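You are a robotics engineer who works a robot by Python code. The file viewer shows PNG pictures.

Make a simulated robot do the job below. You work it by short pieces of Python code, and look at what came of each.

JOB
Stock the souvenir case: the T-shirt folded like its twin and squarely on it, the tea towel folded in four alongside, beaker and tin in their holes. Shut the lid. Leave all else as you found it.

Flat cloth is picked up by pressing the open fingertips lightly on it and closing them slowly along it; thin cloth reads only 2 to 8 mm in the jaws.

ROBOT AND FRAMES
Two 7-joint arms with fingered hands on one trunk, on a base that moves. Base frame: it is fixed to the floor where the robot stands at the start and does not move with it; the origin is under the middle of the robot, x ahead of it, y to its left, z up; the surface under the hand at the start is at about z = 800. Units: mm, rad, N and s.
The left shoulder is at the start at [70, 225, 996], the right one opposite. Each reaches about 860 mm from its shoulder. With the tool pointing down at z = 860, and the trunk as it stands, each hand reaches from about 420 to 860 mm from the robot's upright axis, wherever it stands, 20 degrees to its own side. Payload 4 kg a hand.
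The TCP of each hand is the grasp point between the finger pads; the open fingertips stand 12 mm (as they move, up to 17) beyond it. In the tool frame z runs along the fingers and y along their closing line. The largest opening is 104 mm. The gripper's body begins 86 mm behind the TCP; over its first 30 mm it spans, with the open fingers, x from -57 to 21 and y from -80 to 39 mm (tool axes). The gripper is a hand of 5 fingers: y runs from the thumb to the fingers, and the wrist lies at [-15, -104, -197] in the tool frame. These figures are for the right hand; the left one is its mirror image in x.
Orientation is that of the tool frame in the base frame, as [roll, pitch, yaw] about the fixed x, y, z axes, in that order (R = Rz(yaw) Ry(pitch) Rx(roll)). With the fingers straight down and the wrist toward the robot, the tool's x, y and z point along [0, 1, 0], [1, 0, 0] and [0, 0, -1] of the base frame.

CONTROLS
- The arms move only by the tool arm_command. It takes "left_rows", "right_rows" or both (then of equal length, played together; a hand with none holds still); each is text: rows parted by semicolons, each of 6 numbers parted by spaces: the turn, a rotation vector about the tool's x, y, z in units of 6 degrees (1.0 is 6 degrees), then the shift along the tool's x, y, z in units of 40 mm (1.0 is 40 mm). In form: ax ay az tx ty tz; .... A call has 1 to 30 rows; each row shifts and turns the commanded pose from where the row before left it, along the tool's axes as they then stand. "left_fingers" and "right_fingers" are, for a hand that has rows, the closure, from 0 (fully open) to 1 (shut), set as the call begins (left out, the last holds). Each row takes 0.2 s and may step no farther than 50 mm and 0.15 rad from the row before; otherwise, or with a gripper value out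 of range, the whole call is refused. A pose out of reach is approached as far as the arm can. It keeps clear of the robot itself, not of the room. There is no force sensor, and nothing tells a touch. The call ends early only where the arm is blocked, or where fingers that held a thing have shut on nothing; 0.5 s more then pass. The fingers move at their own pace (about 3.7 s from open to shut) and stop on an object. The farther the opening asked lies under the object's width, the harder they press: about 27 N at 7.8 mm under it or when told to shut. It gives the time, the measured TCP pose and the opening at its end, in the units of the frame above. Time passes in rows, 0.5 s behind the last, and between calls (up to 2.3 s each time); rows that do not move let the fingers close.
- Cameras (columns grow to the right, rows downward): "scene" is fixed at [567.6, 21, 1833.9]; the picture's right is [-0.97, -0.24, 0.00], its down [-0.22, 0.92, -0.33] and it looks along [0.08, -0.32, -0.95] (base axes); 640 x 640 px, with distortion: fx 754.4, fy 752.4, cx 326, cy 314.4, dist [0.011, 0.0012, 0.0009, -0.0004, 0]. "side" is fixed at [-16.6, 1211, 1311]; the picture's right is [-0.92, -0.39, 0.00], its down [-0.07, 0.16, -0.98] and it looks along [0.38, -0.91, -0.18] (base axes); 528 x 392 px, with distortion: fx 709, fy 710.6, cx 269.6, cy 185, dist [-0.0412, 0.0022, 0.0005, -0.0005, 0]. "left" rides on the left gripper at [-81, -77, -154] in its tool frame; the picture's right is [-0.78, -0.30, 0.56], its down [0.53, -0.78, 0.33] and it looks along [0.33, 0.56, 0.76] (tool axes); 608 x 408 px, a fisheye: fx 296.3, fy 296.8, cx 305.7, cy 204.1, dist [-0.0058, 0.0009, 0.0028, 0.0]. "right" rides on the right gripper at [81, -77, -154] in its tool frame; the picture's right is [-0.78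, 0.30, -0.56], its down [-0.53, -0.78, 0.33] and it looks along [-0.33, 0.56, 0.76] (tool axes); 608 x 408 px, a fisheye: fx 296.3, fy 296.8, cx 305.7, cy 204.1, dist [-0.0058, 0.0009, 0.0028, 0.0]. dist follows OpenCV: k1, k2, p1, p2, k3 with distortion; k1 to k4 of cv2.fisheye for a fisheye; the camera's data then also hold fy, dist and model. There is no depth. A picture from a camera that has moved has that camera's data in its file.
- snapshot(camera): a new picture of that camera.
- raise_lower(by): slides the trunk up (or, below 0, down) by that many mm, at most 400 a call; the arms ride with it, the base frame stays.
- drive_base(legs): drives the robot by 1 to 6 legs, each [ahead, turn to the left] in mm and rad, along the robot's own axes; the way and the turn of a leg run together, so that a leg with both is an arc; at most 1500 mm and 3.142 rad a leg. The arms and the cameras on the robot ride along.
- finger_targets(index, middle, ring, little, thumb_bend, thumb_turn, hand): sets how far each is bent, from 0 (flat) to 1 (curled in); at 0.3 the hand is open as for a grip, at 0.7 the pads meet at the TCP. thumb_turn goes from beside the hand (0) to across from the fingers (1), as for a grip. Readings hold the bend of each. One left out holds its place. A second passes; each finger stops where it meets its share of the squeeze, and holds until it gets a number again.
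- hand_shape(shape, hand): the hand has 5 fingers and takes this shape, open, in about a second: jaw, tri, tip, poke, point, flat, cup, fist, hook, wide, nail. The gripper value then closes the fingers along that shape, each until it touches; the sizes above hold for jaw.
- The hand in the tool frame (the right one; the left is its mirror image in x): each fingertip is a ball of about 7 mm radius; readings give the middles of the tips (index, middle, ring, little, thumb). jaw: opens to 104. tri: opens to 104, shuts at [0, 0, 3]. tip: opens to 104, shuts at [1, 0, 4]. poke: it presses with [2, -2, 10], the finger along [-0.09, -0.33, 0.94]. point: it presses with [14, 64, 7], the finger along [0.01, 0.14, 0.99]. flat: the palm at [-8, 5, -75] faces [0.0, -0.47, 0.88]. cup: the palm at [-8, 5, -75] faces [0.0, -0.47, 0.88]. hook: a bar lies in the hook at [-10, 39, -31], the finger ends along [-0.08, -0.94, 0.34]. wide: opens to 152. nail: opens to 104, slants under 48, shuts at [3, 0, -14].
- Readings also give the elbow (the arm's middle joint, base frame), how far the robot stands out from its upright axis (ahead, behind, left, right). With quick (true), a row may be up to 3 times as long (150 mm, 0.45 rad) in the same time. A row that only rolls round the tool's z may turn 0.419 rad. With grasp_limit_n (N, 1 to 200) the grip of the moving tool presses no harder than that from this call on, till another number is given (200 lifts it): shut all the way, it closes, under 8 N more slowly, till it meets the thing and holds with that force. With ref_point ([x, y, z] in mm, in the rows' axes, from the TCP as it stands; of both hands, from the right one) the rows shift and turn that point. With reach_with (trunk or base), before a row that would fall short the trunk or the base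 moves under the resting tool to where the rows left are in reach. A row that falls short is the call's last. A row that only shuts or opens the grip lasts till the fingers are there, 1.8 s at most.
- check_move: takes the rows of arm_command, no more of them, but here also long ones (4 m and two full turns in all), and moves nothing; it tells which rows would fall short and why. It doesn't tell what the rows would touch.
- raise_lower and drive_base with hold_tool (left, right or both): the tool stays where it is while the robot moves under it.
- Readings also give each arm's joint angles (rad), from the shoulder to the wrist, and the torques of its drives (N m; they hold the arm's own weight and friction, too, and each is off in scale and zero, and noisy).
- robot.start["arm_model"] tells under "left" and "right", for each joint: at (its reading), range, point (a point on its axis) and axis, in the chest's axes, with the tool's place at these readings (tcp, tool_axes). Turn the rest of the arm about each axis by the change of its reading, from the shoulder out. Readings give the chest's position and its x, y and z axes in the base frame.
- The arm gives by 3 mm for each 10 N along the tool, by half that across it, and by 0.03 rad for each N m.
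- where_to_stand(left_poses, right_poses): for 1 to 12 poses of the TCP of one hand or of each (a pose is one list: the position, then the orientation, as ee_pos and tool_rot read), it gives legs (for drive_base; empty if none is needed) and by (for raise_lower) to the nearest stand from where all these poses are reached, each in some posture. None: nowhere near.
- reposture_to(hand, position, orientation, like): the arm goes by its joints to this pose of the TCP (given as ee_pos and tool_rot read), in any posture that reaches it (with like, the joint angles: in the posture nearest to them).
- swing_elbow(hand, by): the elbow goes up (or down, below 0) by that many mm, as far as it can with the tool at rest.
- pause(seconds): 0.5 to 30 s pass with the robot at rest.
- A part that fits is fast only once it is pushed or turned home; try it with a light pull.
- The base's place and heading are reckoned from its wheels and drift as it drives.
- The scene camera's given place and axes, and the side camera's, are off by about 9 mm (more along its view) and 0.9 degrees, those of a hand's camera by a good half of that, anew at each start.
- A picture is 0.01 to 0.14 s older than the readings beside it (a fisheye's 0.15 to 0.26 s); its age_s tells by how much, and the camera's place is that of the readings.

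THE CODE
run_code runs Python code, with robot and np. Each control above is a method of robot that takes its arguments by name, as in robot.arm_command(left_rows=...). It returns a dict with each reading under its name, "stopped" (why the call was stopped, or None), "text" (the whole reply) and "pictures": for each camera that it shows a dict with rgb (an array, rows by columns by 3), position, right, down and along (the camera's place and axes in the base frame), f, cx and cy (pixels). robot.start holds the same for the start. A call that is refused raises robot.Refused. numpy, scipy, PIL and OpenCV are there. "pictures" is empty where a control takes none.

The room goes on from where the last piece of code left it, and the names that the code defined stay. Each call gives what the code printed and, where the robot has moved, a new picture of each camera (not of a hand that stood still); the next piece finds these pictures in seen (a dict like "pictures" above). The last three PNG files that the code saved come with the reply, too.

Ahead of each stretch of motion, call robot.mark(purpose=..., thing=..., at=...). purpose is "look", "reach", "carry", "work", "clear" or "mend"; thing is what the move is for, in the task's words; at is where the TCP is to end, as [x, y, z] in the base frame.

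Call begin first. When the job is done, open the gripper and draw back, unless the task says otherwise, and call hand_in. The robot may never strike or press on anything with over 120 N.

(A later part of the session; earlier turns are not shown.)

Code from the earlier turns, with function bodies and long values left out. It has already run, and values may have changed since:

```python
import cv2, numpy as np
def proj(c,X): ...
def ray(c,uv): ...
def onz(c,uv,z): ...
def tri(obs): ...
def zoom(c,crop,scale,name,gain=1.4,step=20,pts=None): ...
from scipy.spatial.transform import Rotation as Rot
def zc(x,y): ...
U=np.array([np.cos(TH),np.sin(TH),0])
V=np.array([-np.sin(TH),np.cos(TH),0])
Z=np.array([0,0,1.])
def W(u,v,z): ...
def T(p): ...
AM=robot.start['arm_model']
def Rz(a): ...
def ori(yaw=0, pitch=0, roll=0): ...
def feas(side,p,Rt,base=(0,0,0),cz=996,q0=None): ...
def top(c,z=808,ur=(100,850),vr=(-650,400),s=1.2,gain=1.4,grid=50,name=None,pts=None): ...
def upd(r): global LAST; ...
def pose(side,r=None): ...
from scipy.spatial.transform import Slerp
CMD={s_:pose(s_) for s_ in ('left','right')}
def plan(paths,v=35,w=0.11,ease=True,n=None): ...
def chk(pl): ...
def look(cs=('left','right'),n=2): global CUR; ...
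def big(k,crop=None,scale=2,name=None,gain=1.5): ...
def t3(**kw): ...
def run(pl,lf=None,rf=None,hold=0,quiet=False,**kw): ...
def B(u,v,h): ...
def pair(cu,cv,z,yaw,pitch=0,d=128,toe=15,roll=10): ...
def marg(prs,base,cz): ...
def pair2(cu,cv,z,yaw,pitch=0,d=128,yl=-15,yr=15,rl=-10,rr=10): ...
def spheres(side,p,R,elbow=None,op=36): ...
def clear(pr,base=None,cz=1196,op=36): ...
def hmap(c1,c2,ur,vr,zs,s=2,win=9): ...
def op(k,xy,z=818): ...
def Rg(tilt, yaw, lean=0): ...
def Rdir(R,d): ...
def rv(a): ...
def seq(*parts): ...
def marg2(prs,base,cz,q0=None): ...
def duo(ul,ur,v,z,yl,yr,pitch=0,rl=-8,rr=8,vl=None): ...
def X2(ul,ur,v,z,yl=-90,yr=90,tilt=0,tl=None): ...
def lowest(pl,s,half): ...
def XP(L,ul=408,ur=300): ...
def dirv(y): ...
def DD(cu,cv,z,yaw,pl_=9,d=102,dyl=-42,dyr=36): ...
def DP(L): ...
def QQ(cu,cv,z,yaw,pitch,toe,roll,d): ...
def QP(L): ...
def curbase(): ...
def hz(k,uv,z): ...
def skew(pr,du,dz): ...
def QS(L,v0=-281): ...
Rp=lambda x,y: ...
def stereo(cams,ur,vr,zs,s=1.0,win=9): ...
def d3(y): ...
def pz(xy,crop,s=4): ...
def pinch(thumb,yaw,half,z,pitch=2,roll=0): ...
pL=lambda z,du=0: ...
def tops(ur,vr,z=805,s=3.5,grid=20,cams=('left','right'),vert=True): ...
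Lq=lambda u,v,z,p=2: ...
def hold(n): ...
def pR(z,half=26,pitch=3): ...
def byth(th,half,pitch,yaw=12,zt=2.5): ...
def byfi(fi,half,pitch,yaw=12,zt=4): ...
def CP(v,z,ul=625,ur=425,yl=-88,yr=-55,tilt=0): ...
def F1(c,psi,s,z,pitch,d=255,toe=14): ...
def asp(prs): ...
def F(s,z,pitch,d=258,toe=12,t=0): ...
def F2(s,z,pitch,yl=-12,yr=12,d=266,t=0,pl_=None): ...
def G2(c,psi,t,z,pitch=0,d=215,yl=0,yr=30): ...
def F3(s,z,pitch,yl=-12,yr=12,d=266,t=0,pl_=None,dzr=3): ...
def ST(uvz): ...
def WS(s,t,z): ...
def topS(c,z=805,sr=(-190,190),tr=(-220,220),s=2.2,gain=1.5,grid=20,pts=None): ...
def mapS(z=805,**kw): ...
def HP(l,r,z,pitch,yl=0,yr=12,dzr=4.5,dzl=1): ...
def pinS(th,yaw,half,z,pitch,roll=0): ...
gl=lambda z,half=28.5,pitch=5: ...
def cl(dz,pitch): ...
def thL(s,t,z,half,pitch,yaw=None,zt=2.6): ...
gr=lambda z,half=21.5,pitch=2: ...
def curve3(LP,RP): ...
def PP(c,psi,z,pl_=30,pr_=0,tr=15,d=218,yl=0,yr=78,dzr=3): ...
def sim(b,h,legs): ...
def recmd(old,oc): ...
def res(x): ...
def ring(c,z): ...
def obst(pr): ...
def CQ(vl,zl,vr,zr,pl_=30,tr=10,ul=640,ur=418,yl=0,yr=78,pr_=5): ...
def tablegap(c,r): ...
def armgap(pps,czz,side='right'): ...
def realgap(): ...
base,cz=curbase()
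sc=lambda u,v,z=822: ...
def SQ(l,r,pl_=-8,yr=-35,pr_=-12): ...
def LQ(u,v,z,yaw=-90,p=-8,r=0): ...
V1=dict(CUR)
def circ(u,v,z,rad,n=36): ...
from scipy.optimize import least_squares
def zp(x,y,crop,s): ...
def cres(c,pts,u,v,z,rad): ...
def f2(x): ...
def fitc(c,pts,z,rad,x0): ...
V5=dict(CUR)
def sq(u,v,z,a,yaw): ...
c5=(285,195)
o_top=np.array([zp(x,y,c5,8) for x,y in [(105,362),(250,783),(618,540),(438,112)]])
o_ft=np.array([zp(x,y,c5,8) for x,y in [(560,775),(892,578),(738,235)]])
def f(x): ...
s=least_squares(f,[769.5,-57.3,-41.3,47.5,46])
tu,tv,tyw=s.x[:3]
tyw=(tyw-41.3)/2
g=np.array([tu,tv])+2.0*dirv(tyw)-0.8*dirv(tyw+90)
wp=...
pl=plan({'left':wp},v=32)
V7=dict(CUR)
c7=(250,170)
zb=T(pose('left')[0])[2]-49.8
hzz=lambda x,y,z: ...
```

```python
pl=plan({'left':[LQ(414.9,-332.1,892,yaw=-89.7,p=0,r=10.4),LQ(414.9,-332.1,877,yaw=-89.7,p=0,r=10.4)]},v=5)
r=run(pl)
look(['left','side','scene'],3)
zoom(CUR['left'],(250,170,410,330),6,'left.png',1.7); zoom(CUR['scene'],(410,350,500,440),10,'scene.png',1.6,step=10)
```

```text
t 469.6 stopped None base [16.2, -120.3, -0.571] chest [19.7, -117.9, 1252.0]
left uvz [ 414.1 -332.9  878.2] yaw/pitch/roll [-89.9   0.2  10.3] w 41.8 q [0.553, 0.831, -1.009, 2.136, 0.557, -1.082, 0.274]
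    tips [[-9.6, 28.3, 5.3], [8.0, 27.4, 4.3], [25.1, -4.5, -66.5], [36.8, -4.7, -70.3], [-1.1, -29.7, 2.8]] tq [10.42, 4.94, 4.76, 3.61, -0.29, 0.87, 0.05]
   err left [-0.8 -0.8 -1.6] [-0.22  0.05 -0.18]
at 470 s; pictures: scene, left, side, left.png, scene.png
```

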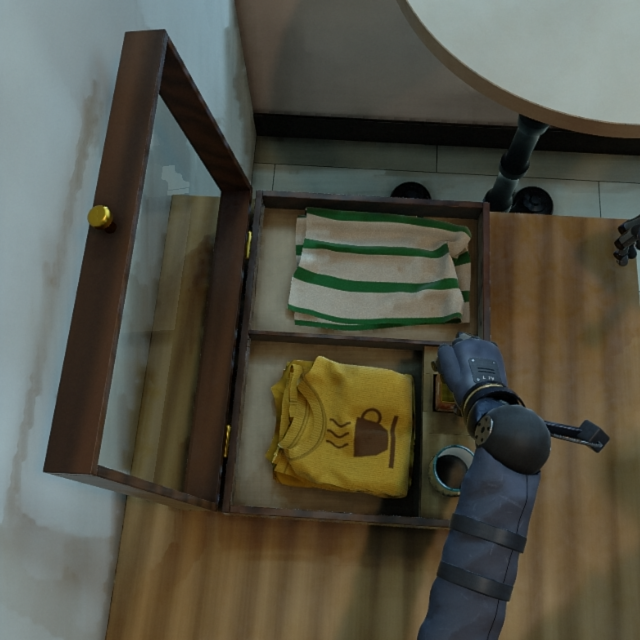

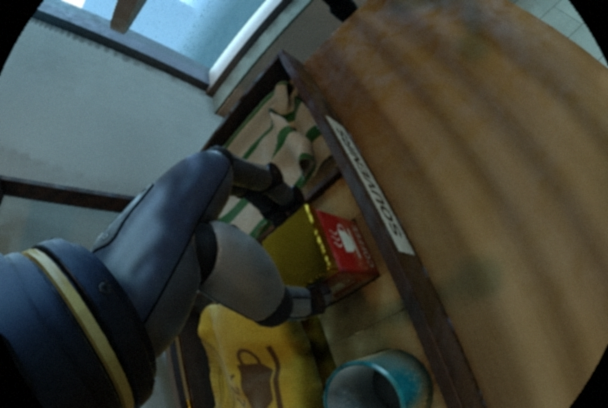

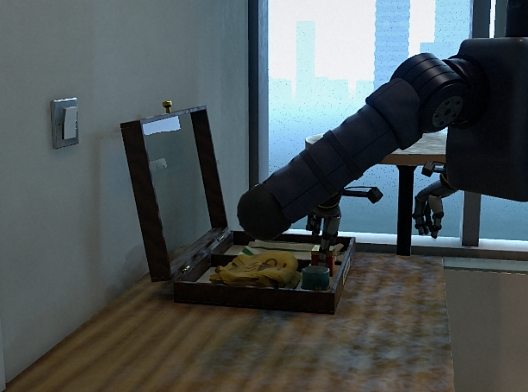

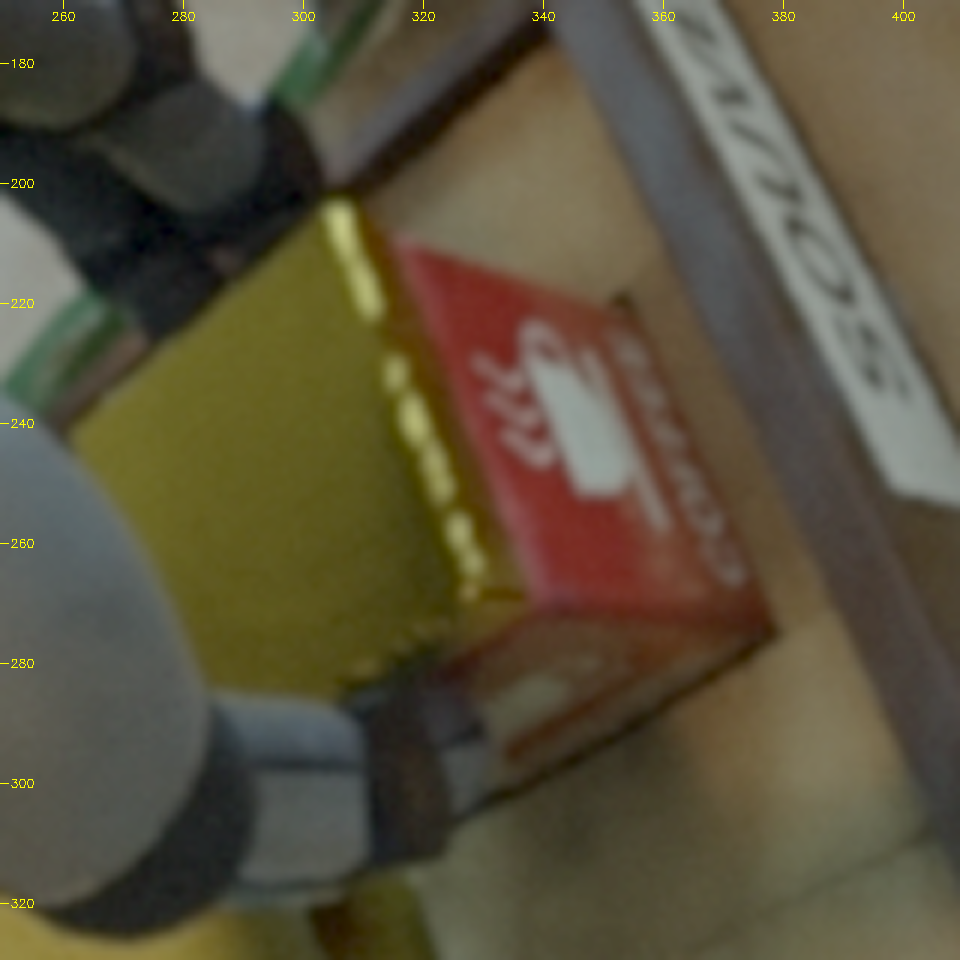

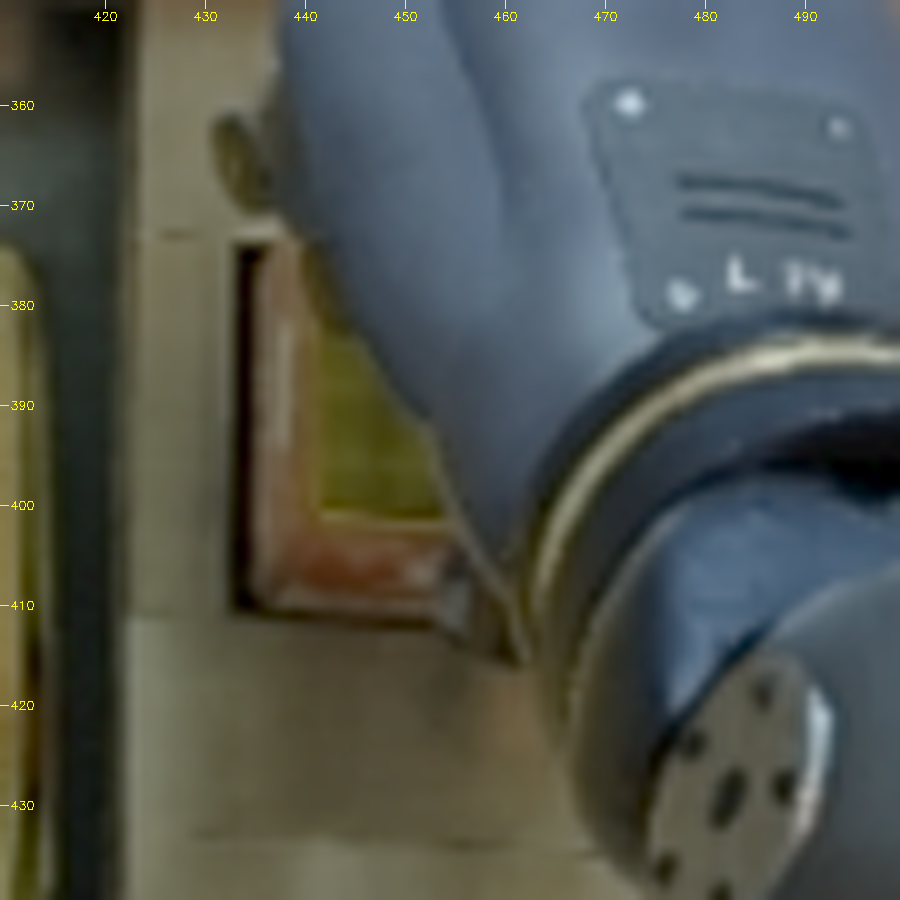

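```python
pl=plan({'left':[LQ(415.6,-332.0,856.8,yaw=-89.7,p=0,r=10.4)]},v=6)
r=run(pl)
look(['left','side','scene'],3)
zoom(CUR['left'],(250,170,410,330),6,'left.png',1.7); zoom(CUR['side'],(100,80,240,160),8,'side.png',1.8,step=10); zoom(CUR['scene'],(60,170,150,260),10,'scene.png',1.8,step=10)
```

```text
t 471.0 stopped None base [16.2, -120.3, -0.571] chest [19.5, -117.8, 1252.1]
left uvz [ 414.5 -333.2  859.3] yaw/pitch/roll [-89.9   0.2  10.4] w 41.8 q [0.524, 0.82, -1.021, 2.096, 0.524, -1.038, 0.267]
    tips [[-9.6, 28.3, 5.3], [8.0, 27.4, 4.3], [25.1, -4.5, -66.5], [36.8, -4.7, -70.3], [-1.1, -29.7, 2.8]] tq [8.9, 4.06, 3.87, 2.73, -0.43, 0.62, 0.12]
   err left [-1.1 -1.2 -0.3] [-0.19 -0.07 -0.18]
at 471 s; pictures: scene, left, side, left.png, side.png, scene.png
```

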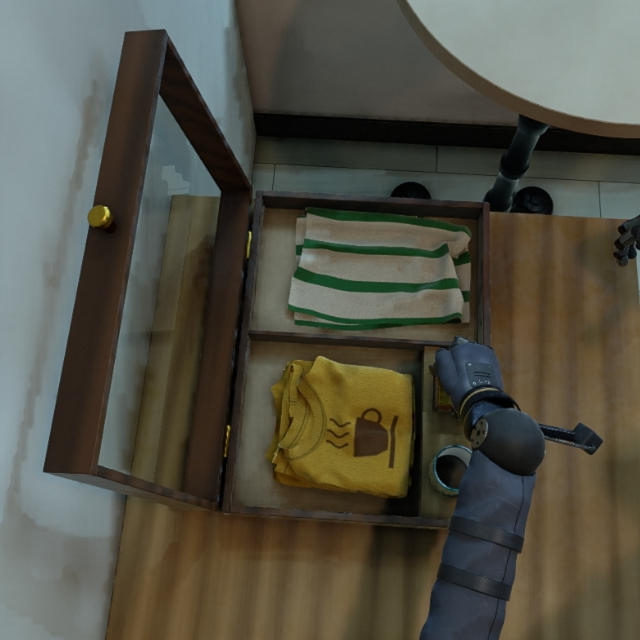

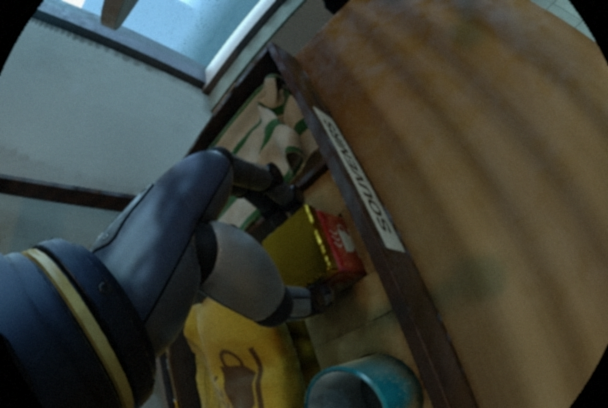

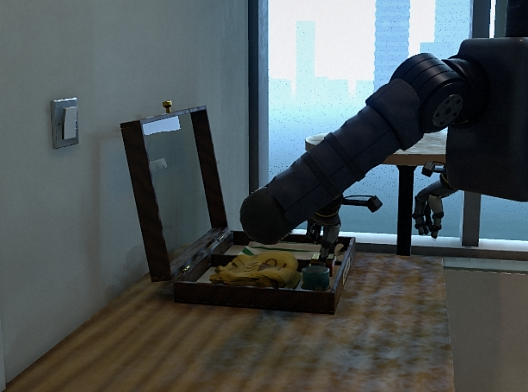

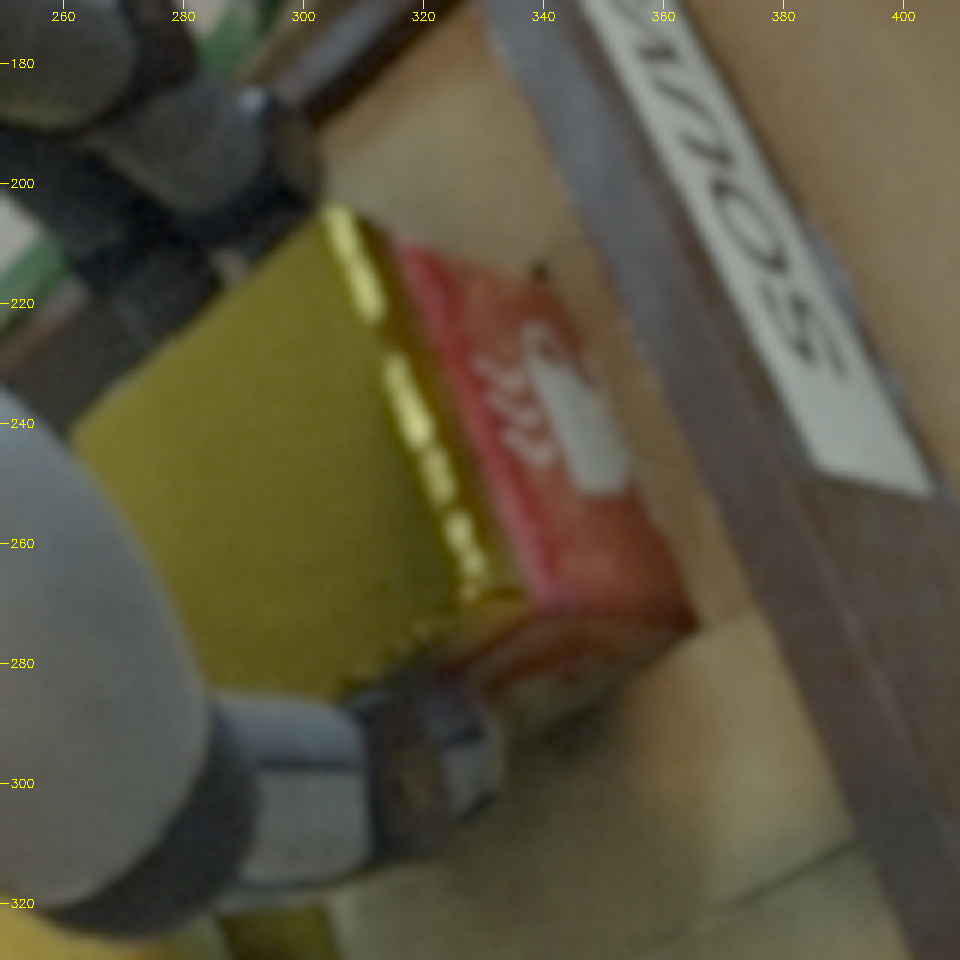

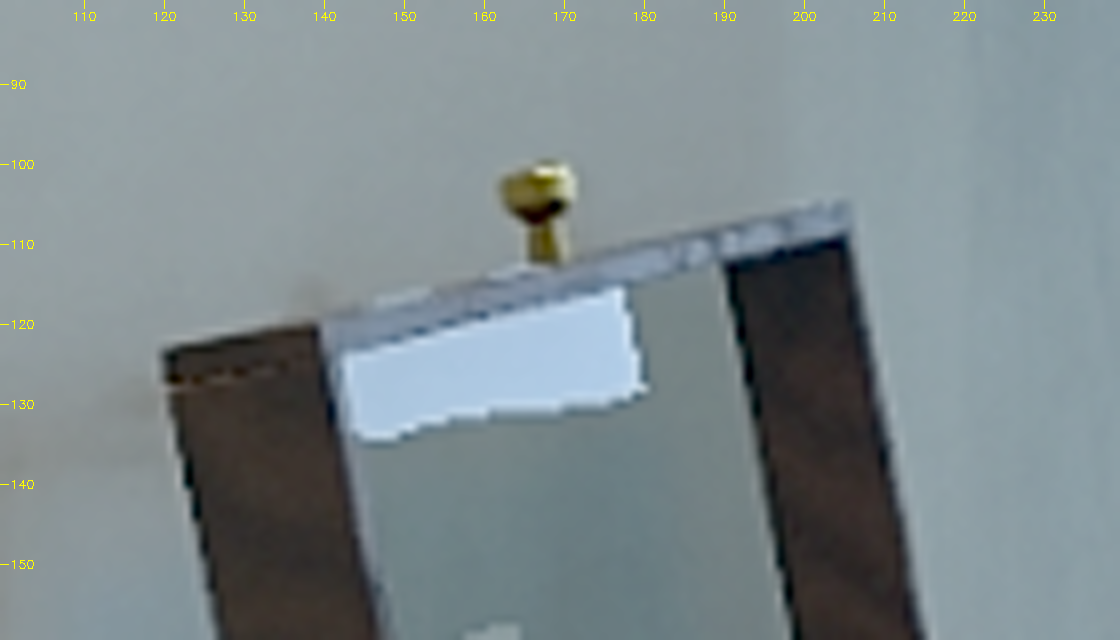

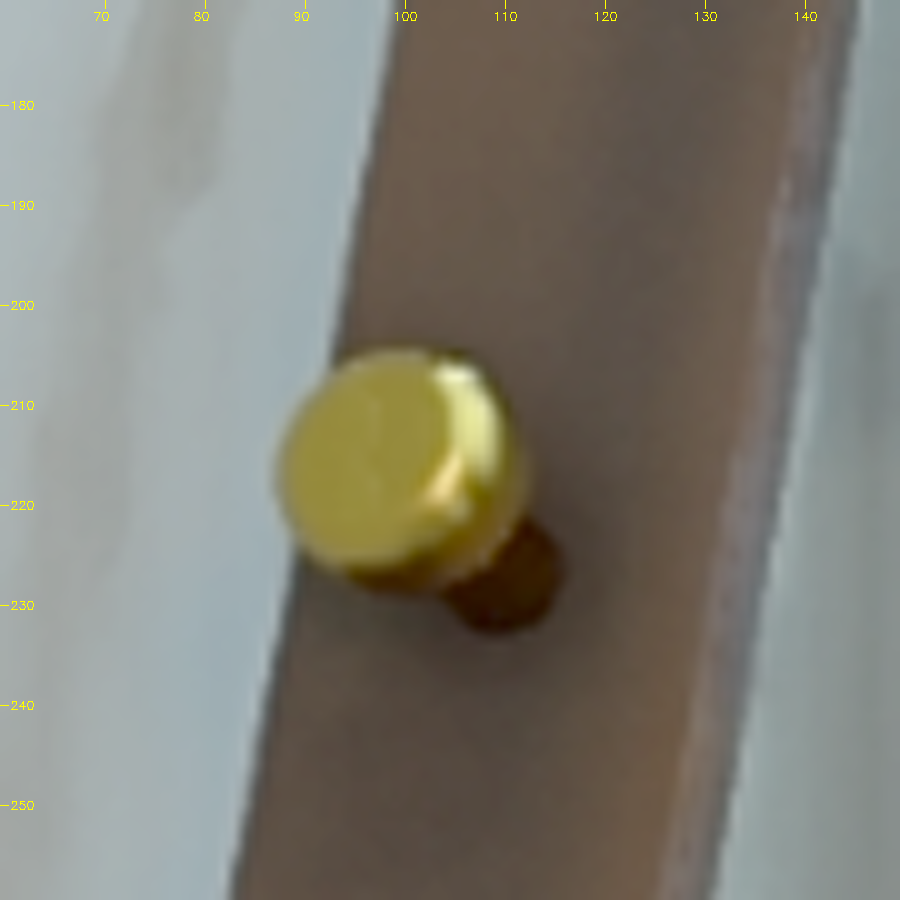

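```python
look(['scene','side'],4)
X,e=tri([(CUR['scene'],(99.5,216.3)),(CUR['side'],(166.8,103.3))]); print('knob head',T(X).round(1),e)
X2,e=tri([(CUR['scene'],(109.3,226.7)),(CUR['side'],(168.3,113.2))]); print('stem base',T(X2).round(1),e)
zoom(V1['scene'],(255,340,430,510),6,'scene.png',1.5,step=10)
zoom(V1['left'],(420,20,608,235),5,'left.png',1.5,step=10)
zoom(CUR['side'],(110,225,250,315),8,'side.png',2.0,step=10)
```

```text
knob head [ 792.5 -381.6 1203.9] [1.1, 1.1]
stem base [ 789.9 -382.6 1180.8] [1.2, 1.2]
at 471 s; pictures: scene.png, left.png, side.png
```

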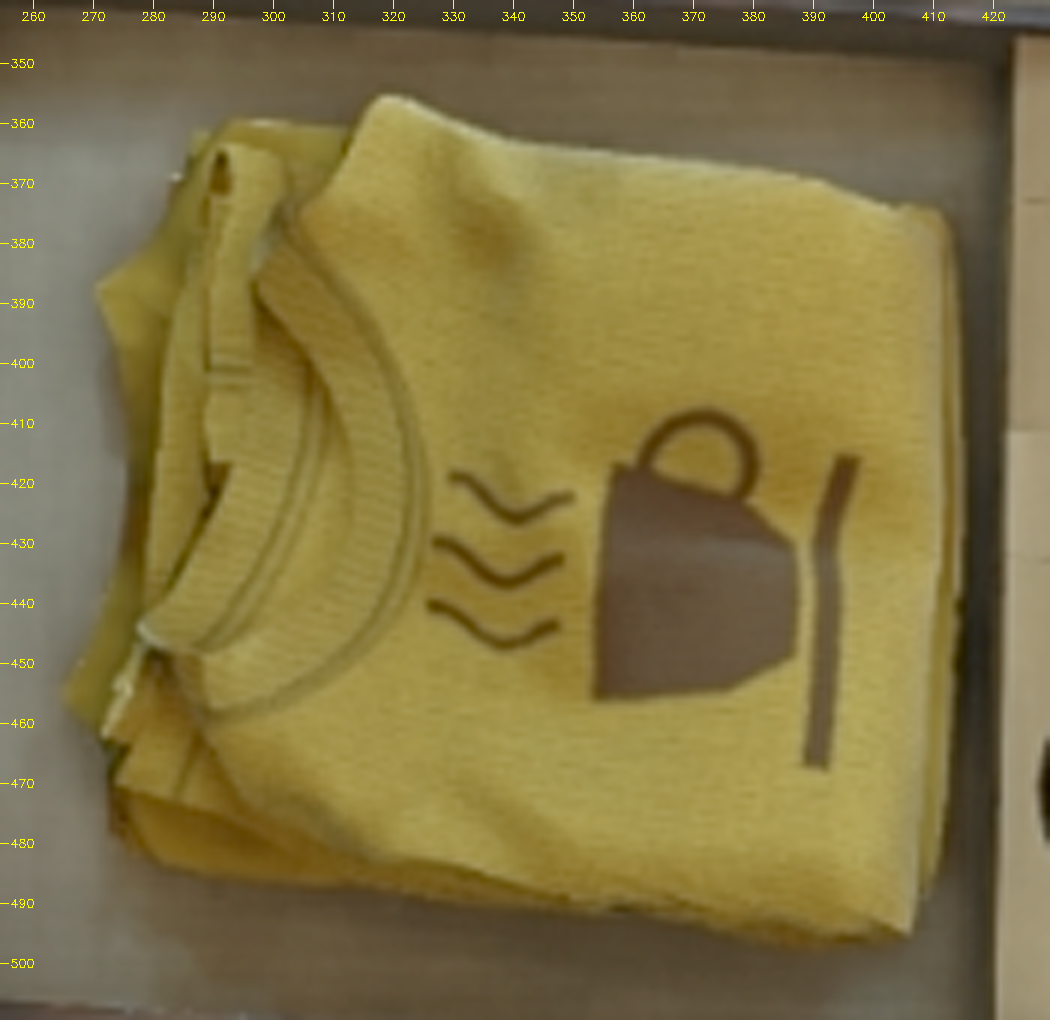

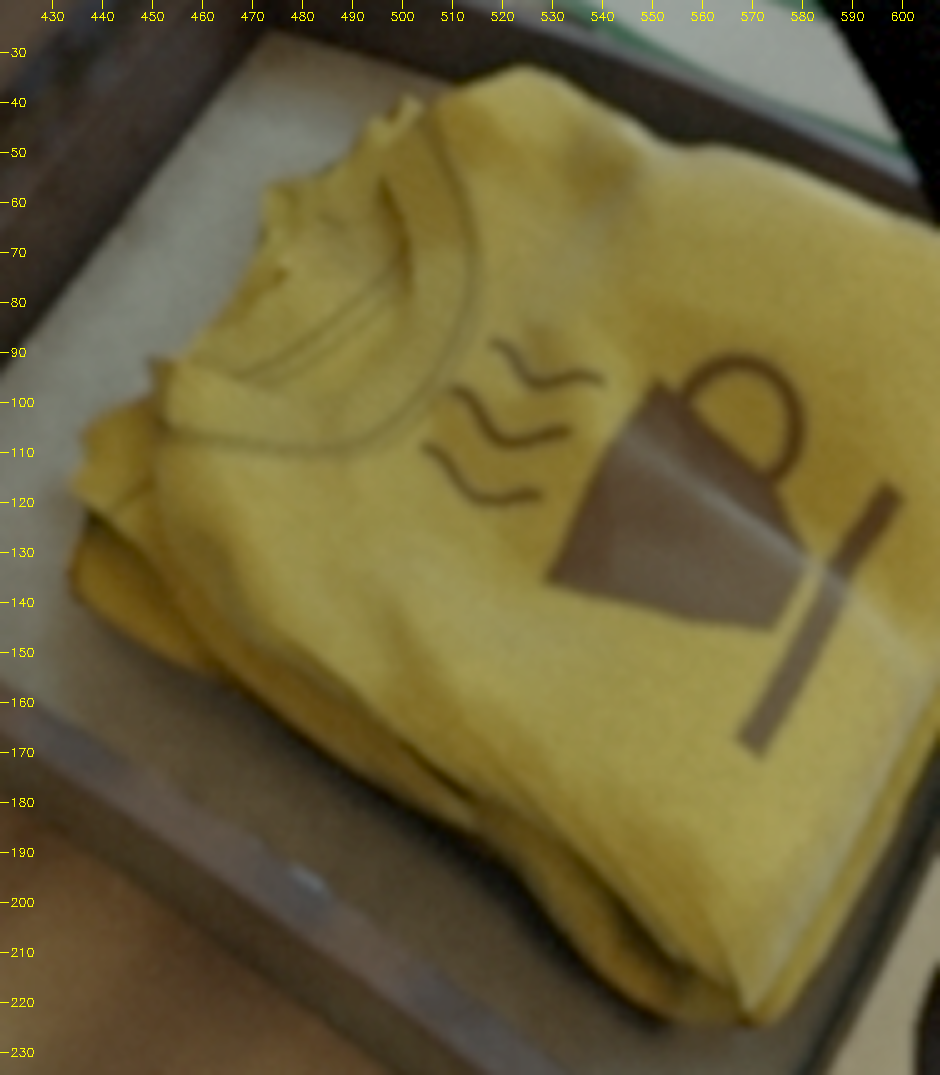

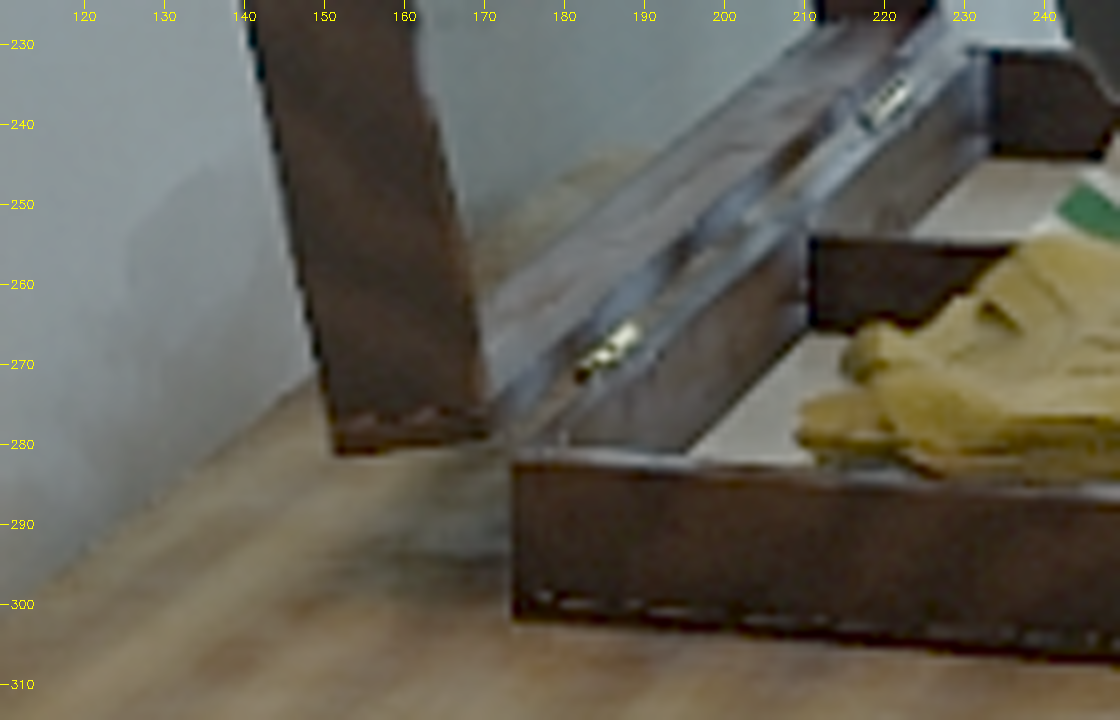

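```python
a=(255,340); b=(420,20)
for nm,p1,p2 in [('cup TL',(595,700),(547,580)),('cup TR',(614,462),(657,380)),('bar L',(816,770),(748,748)),('bar R',(850,457),(893,490)),('steam R',(450,476),(492,342)),('steam L',(428,604),(425,445)),('corner NL',(910,930),(752,1012)),('shoulder R',(388,97),(525,68)),('collar L',(210,716),(160,428))]:
    X,e=tri([(V1['scene'],zp(*p1,a,6)),(V1['left'],zp(*p2,b,5))]); print(nm,T(X).round(0),e)
d=(110,225)
def onv(c,uv,v):
    o=c['position']; r_=ray(c,uv); t=(v-T(o)[1])/(r_@V); return T(o+t*r_)
for nm,p in [('case back top',(512,458)),('case back foot',(514,620)),('lid rim corner',(490,437)),('lid glass corner',(335,458))]:
    print(nm,onv(CUR['side'],zp(*p,d,8),-156).round(1))
for nm,p in [('lid top rim',(318,322)),('lid top glass',(161,352))]:
    print(nm,onv(CUR['side'],zp(*p,(100,80),8),-156).round(1))
print('hinge',t3(side=zp(605,352,d,8),scene=(227.5,439)),t3(side=zp(886,103,d,8),scene=(249,244)))
```

```text
cup TL [ 544. -232.  861.] [1.6, 1.6]
cup TR [ 543. -283.  863.] [2.1, 2.1]
bar L [ 498. -220.  871.] [1.7, 1.7]
bar R [ 493. -288.  863.] [2.5, 2.5]
steam R [ 578. -279.  856.] [2.0, 2.0]
steam L [ 580. -252.  851.] [1.6, 1.6]
corner NL [ 475. -191.  853.] [1.5, 1.5]
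shoulder R [ 600. -361.  857.] [5.7, 5.7]
collar L [ 624. -223.  860.] [1.9, 1.9]
case back top [ 703.3 -156.   847.7]
case back foot [ 704.  -156.   803.2]
lid rim corner [ 709.2 -156.   853. ]
lid glass corner [ 752.6 -156.   844.3]
lid top rim [ 767.3 -156.  1185. ]
lid top glass [ 810.5 -156.  1176.7]
hinge (array([ 707., -245.,  850.]), [1.3, 1.3]) (array([ 707., -522.,  851.]), [0.7, 0.7])
at 471 s; pictures: none, as the robot has not moved
```

```python
HU,HZ=707.3,849.3; KV=-381.6
def knob(al,rad=361,nn=22.9):
    a=np.radians(al); return W(HU-rad*np.cos(a)+nn*np.sin(a),KV,HZ+rad*np.sin(a)+nn*np.cos(a))
def KP(al,r,phi=0,back=0,rad=361,nn=22.9,dv=0):
    R=ori(-90,0,r)
    if phi: R=R@Rot.from_euler('z',phi,degrees=True).as_matrix()
    return (knob(al,rad,nn)+dv*V-R[:,2]*(4+back)+R[:,1]*1.0+2.5*Z+1.0*V,R)
print(T(knob(99.9)),T(knob(0)))
def lidgap(c,r,al):
    q=T(c); a=np.radians(al); du,dz=q[0]-HU,q[2]-HZ
    s=-du*np.cos(a)+dz*np.sin(a); n=du*np.sin(a)+dz*np.cos(a)
    d=np.array([max(-s,s-341,0),max(-n,n-45,0),max(q[1]+155,-612-q[1],0)]); return np.linalg.norm(d)-r
for r0,r1,phi in [(35,65,0),(30,70,0),(40,60,0),(35,65,15),(35,65,-15)]:
    q=LAST['left_joint angles']; print(r0,r1,phi)
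    for al in (100,85,70,55,40,25,10,0):
        rr=r1+(r0-r1)*al/100; p,R=KP(al,rr,phi)
        q,e,m,pts=feas('left',p,R,base,cz,q); el=Rz(base[2])@pts[3]+np.array([base[0],base[1],cz])
        sp=spheres('left',p,R,el,20)
        print('  ',al,round(e,1),round(m,2),np.round(q,2),T(el).round(0),'lid',round(min(lidgap(c,r_,al) for c,r_ in sp[-6:])),'rh',clear({'left':(p,R),'right':CMD['right']},base,cz,20))
print(AM['left']['range'])
```

```text
[ 791.92540877 -381.6        1200.98729035] [ 346.3 -381.6  872.2]
35 65 0
   100 0.0 0.81 [ 1.49  0.66 -0.91  1.04  1.1  -1.2  -0.77] [ 526.  -50. 1241.] lid 68 rh (434, 24, 0)
   85 0.0 0.74 [ 1.47  0.8  -1.01  1.54  1.   -1.27 -0.41] [ 529.   -6. 1237.] lid 73 rh (368, 0, 0)
   70 0.0 0.6 [ 1.51  0.85 -1.17  1.91  0.88 -1.35 -0.07] [ 529.    9. 1245.] lid 78 rh (275, 0, 0)
   55 0.0 0.33 [ 1.6   0.8  -1.41  2.19  0.7  -1.47  0.26] [ 529.   -9. 1261.] lid 83 rh (179, 0, 0)
   40 0.0 0.18 [ 1.68  0.61 -1.74  2.33  0.5  -1.63  0.62] [ 522.  -71. 1278.] lid 85 rh (87, 0, 0)
   25 0.0 0.18 [ 1.61  0.33 -2.02  2.32  0.32 -1.82  0.89] [ 493. -156. 1255.] lid 85 rh (38, 0, 0)
   10 0.0 0.08 [ 1.07  0.31 -1.91  2.14 -0.21 -1.93  0.59] [ 458. -136. 1093.] lid 72 rh (23, 3, 0)
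   0 0.0 0.41 [ 0.44  0.34 -1.48  1.96 -0.75 -1.6   0.2 ] [362. -33. 966.] lid 59 rh (59, 3, 0)
30 70 0
   100 0.0 0.77 [ 1.53  0.63 -0.91  0.93  1.17 -1.24 -0.81] [ 525.  -62. 1252.] lid 71 rh (430, 24, 0)
   85 0.0 0.73 [ 1.49  0.8  -1.03  1.5   1.07 -1.27 -0.42] [ 529.   -8. 1243.] lid 75 rh (377, 0, 0)
   70 0.0 0.62 [ 1.53  0.86 -1.18  1.89  0.92 -1.34 -0.07] [ 529.   10. 1250.] lid 79 rh (280, 0, 0)
   55 0.0 0.33 [ 1.61  0.8  -1.42  2.18  0.72 -1.46  0.27] [ 529.   -8. 1264.] lid 83 rh (180, 0, 0)
   40 0.0 0.18 [ 1.68  0.6  -1.76  2.34  0.49 -1.64  0.62] [ 521.  -74. 1280.] lid 85 rh (85, 0, 0)
   25 0.0 0.15 [ 1.6   0.31 -2.04  2.31  0.29 -1.86  0.89] [ 489. -164. 1253.] lid 85 rh (39, 0, 0)
   10 0.0 0.09 [ 0.94  0.32 -1.83  2.11 -0.38 -1.92  0.43] [ 443. -117. 1059.] lid 49 rh (25, 3, 0)
   0 0.0 0.47 [ 0.34  0.31 -1.4   1.91 -0.91 -1.53  0.12] [335. -19. 951.] lid 69 rh (68, 3, 0)
40 60 0
   100 0.0 0.85 [ 1.44  0.69 -0.9   1.14  1.02 -1.16 -0.74] [ 527.  -41. 1230.] lid 65 rh (437, 23, 0)
   85 0.0 0.75 [ 1.43  0.81 -0.99  1.59  0.93 -1.26 -0.4 ] [ 529.   -4. 1230.] lid 72 rh (359, 0, 0)
   70 0.0 0.58 [ 1.49  0.85 -1.15  1.93  0.83 -1.36 -0.08] [ 529.    8. 1240.] lid 77 rh (270, 0, 0)
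   55 0.0 0.32 [ 1.58  0.8  -1.4   2.19  0.69 -1.48  0.25] [ 530.  -11. 1257.] lid 82 rh (177, 0, 0)
   40 0.0 0.18 [ 1.67  0.62 -1.72  2.33  0.52 -1.62  0.61] [ 523.  -68. 1275.] lid 85 rh (89, 0, 0)
   25 0.0 0.19 [ 1.61  0.36 -1.99  2.32  0.34 -1.79  0.89] [ 497. -148. 1254.] lid 85 rh (37, 0, 0)
   10 0.0 0.11 [ 1.16  0.31 -1.95  2.17 -0.08 -1.89  0.71] [ 467. -144. 1117.] lid 80 rh (23, 3, 0)
   0 0.0 0.35 [ 0.58  0.36 -1.57  2.   -0.58 -1.66  0.31] [392. -51. 987.] lid 59 rh (51, 3, 0)
35 65 15
   100 0.0 0.72 [ 1.58  0.6  -0.97  0.85  1.25 -1.29 -1.11] [ 522.  -72. 1266.] lid 72 rh (427, 24, 0)
   85 0.0 0.7 [ 1.56  0.78 -1.1   1.42  1.21 -1.31 -0.71] [ 529.  -15. 1259.] lid 77 rh (393, 0, 0)
   70 0.0 0.68 [ 1.61  0.84 -1.25  1.82  1.1  -1.33 -0.36] [ 529.    6. 1267.] lid 82 rh (302, 0, 0)
   55 0.0 0.4 [ 1.68  0.8  -1.44  2.12  0.93 -1.39 -0.01] [ 528.   -7. 1280.] lid 85 rh (206, 0, 0)
   40 0.0 0.22 [ 1.72  0.64 -1.7   2.29  0.7  -1.51  0.34] [ 523.  -61. 1289.] lid 86 rh (116, 0, 0)
   25 0.0 0.2 [ 1.65  0.38 -1.96  2.31  0.48 -1.67  0.64] [ 500. -142. 1268.] lid 83 rh (58, 0, 0)
   10 0.0 0.18 [ 1.32  0.25 -2.04  2.17  0.15 -1.82  0.62] [ 471. -170. 1161.] lid 79 rh (16, 3, 0)
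   0 0.0 0.26 [ 0.82  0.33 -1.78  2.01 -0.31 -1.75  0.25] [ 427.  -98. 1031.] lid 76 rh (41, 2, 0)
35 65 -15
   100 0.0 0.87 [ 1.4   0.69 -0.85  1.19  0.89 -1.14 -0.43] [ 526.  -39. 1220.] lid 65 rh (433, 0, 0)
   85 0.0 0.74 [ 1.38  0.8  -0.94  1.64  0.78 -1.27 -0.1 ] [ 528.   -4. 1217.] lid 71 rh (347, 0, 0)
   70 0.0 0.53 [ 1.42  0.84 -1.12  1.98  0.65 -1.41  0.2 ] [ 528.    5. 1226.] lid 76 rh (253, 0, 0)
   55 0.0 0.28 [ 1.54  0.77 -1.41  2.23  0.49 -1.58  0.52] [ 529.  -19. 1246.] lid 81 rh (155, 0, 0)
   40 0.0 0.17 [ 1.63  0.56 -1.78  2.35  0.33 -1.79  0.87] [ 519.  -88. 1265.] lid 85 rh (59, 0, 0)
   25 3.1 0.0 [ 1.45  0.32 -1.97  2.29  0.09 -2.01  0.99] [ 489. -158. 1204.] lid 86 rh (17, 0, 0)
   10 0.0 0.32 [ 0.45  0.33 -1.4   2.08 -0.84 -1.68  0.29] [363. -37. 966.] lid 40 rh (29, 3, 0)
   0 0.0 0.61 [ 0.14  0.26 -1.21  1.88 -1.12 -1.39  0.31] [283.   7. 932.] lid 83 rh (73, 3, 0)
[[-1.15192, 2.96706], [-0.40143, 2.56563], [-2.56563, 2.56563], [0.03491, 2.51327], [-2.86234, 2.86234], [-2.00713, 2.00713], [-3.00197, 3.00197]]
at 471 s; pictures: none, as the robot has not moved
```

```python
def KQ(al,th,phi=0,back=0,rad=361,nn=22.9,dv=0):
    a=np.radians(al); k=-np.cos(a)*U+np.sin(a)*Z; n=np.sin(a)*U+np.cos(a)*Z
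    y=-np.cos(np.radians(phi))*V+np.sin(np.radians(phi))*n; z0=-k; x0=np.cross(y,z0)
    z=np.cos(np.radians(th))*z0+np.sin(np.radians(th))*x0; R=np.c_[np.cross(y,z),y,z]
    return (knob(al,rad,nn)+dv*V-z*(4+back)+y*1.0+2.5*Z+1.0*V,R)
print(np.abs(KQ(100,45)[1]-KP(100,35)[1]).max())
ALS=(100,85,70,55,40,30,20,10,0)
def evalk(t0,t1,phi,pw=1,verbose=False,rp=None):
    q=LAST['left_joint angles']; ms=[]; lg=[]; rh=[]; tb=[]; dq=[]
    for al in ALS:
        th=t1+(t0-t1)*(al/100)**pw; p,R=KQ(al,th,phi); q0=np.array(q)
        q,e,m,pts=feas('left',p,R,base,cz,q); el=Rz(base[2])@pts[3]+np.array([base[0],base[1],cz]); sp=spheres('left',p,R,el,20)
        ms.append(m if e<2 else -e/100); lg.append(min(lidgap(c,r_,al) for c,r_ in sp[:10]+sp[-6:])); rh.append(clear({'left':(p,R),'right':rp or CMD['right']},base,cz,20)[0]); tb.append(min(c[2]-r_-801.5 for c,r_ in sp))
        dq.append(np.abs(q-q0).max())
        if verbose: print('  ',al,round(th),np.round(q,2),T(el).round(0),'wrist',T(sp[2][0]).round(0),round(ms[-1],2),round(lg[-1]),rh[-1],round(tb[-1]))
    return round(min(ms),2),round(min(lg)),min(rh),round(min(tb)),round(max(dq[1:]),2)
for phi in (-30,-15,0,15,30):
    for t0,t1 in ((40,-30),(35,-20),(40,-40)):
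        print(phi,t0,t1,evalk(t0,t1,phi))
```

```text
1.3877787807814457e-16
-30 40 -30 (np.float64(0.24), 64, -26, 50, np.float64(0.73))
-30 35 -20 (np.float64(-0.05), 68, -16, 50, np.float64(1.04))
-30 40 -40 (np.float64(0.34), 60, -49, 51, np.float64(0.7))
-15 40 -30 (np.float64(0.17), 66, 2, 55, np.float64(0.58))
-15 35 -20 (np.float64(0.08), 70, 5, 45, np.float64(0.71))
-15 40 -40 (np.float64(0.25), 66, -4, 55, np.float64(0.55))
0 40 -30 (np.float64(0.12), 60, 23, 55, np.float64(0.6))
0 35 -20 (np.float64(0.05), 64, 24, 24, np.float64(0.68))
0 40 -40 (np.float64(0.17), 71, 29, 61, np.float64(0.52))
15 40 -30 (np.float64(0.06), 37, 26, 35, np.float64(0.75))
15 35 -20 (np.float64(-0.16), 27, 19, 5, np.float64(1.0))
15 40 -40 (np.float64(0.13), 44, 33, 61, np.float64(0.54))
30 40 -30 (np.float64(-0.39), 33, 3, 16, np.float64(1.13))
30 35 -20 (np.float64(-0.16), 23, -5, -11, np.float64(1.39))
30 40 -40 (np.float64(0.12), 23, 19, 42, np.float64(0.74))
at 471 s; pictures: none, as the robot has not moved
```

```python
for rp in [(130,-570,880,-60,0),(90,-580,880,-70,0),(60,-600,870,-75,0),(110,-560,860,-65,0),(40,-600,880,-85,0),(80,-620,860,-70,0)]:
    P_=(W(*rp[:3]),ori(rp[3],rp[4],0)); pr={'right':P_}
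    q,e,m,pts=feas('right',*P_,base,cz,LAST['right_joint angles']); el=Rz(base[2])@pts[3]+np.array([base[0],base[1],cz])
    print(rp,obst(pr),armgap([pr],cz),T(el).round(0),evalk(40,-33,-8,rp=P_))
print(realgap())
```

```text
(130, -570, 880, -60, 0) (69, 540) [(102, np.float64(0.18))] [-190. -642. 1165.] (np.float64(0.19), 68, 88, 57, np.float64(0.55))
(90, -580, 880, -70, 0) (80, 562) [(118, np.float64(0.14))] [-216. -635. 1171.] (np.float64(0.19), 68, 110, 57, np.float64(0.55))
(60, -600, 870, -75, 0) (84, 581) [(123, np.float64(0.15))] [-243. -626. 1180.] (np.float64(0.19), 68, 138, 57, np.float64(0.55))
(110, -560, 860, -65, 0) (96, 548) [(119, np.float64(0.18))] [-195. -636. 1150.] (np.float64(0.19), 68, 82, 57, np.float64(0.55))
(40, -600, 880, -85, 0) (82, 587) [(128, np.float64(0.11))] [-246. -626. 1183.] (np.float64(0.19), 68, 151, 57, np.float64(0.55))
(80, -620, 860, -70, 0) (66, 568) [(100, np.float64(0.25))] [-237. -629. 1179.] (np.float64(0.19), 68, 147, 57, np.float64(0.55))
(array([ -88., -657., 1199.]), 97)
at 471 s; pictures: none, as the robot has not moved
```

```python
PHI=-8
RR2=(W(125,-570,884),ori(-60,0,0))
pre=KQ(99.9,40,PHI,back=42)
print(T(pre[0]).round(0))
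def mixR(A,B_,t): return Slerp([0,1],Rot.from_matrix([A,B_]))(t).as_matrix()
Rn=CMD['left'][1]
u0=LQ(414,-332,898,yaw=-89.7,p=0,r=10.4)
wl=[(W(440,-335,965),mixR(Rn,pre[1],.15)),(W(560,-355,1130),mixR(Rn,pre[1],.55)),(W(690,-372,1238),mixR(Rn,pre[1],.9)),pre]
r0_=CMD['right']; wr=[(r0_[0]+(RR2[0]-r0_[0])*t,mixR(r0_[1],RR2[1],t)) for t in (.2,.7,.95,1)]
p1=plan({'left':[u0]},v=14,ease=False)
pl=seq(({'left':[u0],'right':[r0_]},dict(v=14,ease=False)),({'left':wl,'right':wr},dict(v=38)))
print(chk(pl)[:40],len(pl['left']),marg([{'left':p} for p in pl['left'][::2]],base,cz).round(2))
print([round(min(lidgap(c,r_,99.9) for c,r_ in spheres('left',*p,None,36))) for p in pl['left']])
print([clear({'left':a_,'right':b_},None,cz,30)[0] for a_,b_ in zip(pl['left'],pl['right'])])
robot.mark(purpose='clear',thing='tin',at=[float(x) for x in u0[0].round(0)])
r=run({'left':[CMD['left']]*3},lf=0.4,quiet=True); print(r['left_width'],r['left_fingertips'])
n0=len(p1['left'])
r=run({'left':pl['left'][:n0]},quiet=True)
robot.mark(purpose='reach',thing='lid',at=[float(x) for x in KQ(99.9,40,PHI)[0].round(0)])
r=run({s_:pl[s_][n0:] for s_ in pl},lf=0.52)
look(['left','side','scene'],3)
big('left',None,2,'left.png'); zoom(CUR['side'],(100,40,240,160),8,'side.png',1.8,step=10); top(CUR['scene'],834,(340,730),(-660,-130),s=2,grid=0,name='top.png')
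```

```text
[ 769. -377. 1243.]
every row is in reach
left fingertips at 21 [0.4  0.36 0.32 0.3  0.34 0.44 0.59 0.75 0.75 0.79 0.81]
[247, 249, 251, 253, 252, 247, 240, 229, 217, 203, 188, 172, 155, 138, 120, 106, 92, 75, 55, 47, 45]
[131, 128, 126, 125, 129, 142, 161, 184, 210, 238, 268, 297, 326, 358, 391, 423, 453, 478, 503, 526, 537]
63.0 [[-8.5, 37.9, 4.4], [8.7, 37.2, 4.1], [24.8, -7.1, -55.7], [36.8, -8.3, -61.9], [-0.1, -39.8, 3.3]]
t 478.0 stopped None base [16.2, -120.3, -0.571] chest [19.5, -117.9, 1252.0]
left uvz [ 769.2 -378.2 1241. ] yaw/pitch/roll [-97.8   1.3  30.1] w 49.5 q [1.513, 0.625, -0.756, 0.991, 1.185, -1.354, -0.92]
    tips [[-9.1, 31.5, 4.0], [9.1, 32.1, 3.5], [25.1, -7.5, -55.4], [36.8, -8.3, -61.9], [-1.0, -32.3, 2.8]] tq [19.96, 0.37, 4.27, 2.91, 0.24, 0.99, 0.32]
right uvz [ 123.9 -568.7  880.2] yaw/pitch/roll [-60.2  -0.4   0. ] w 22.5 q [1.358, 1.056, -2.068, 2.346, 0.337, -1.356, 1.93]
    tips [[5.9, 18.0, 4.1], [-11.5, 18.4, 3.7], [-27.1, 19.7, -0.5], [-43.1, 20.2, -12.7], [-0.2, -19.5, 3.4]] tq [9.48, 1.58, 5.12, 2.74, -0.65, -0.16, -0.03]
   err left [ 0.2 -0.7 -2.3] [0.05 0.11 0.05]
   err right [-1.1  1.3 -3.8] [ 0.29  0.24 -0.22]
at 478 s; pictures: scene, right, left, side, left.png, side.png, top.png
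```

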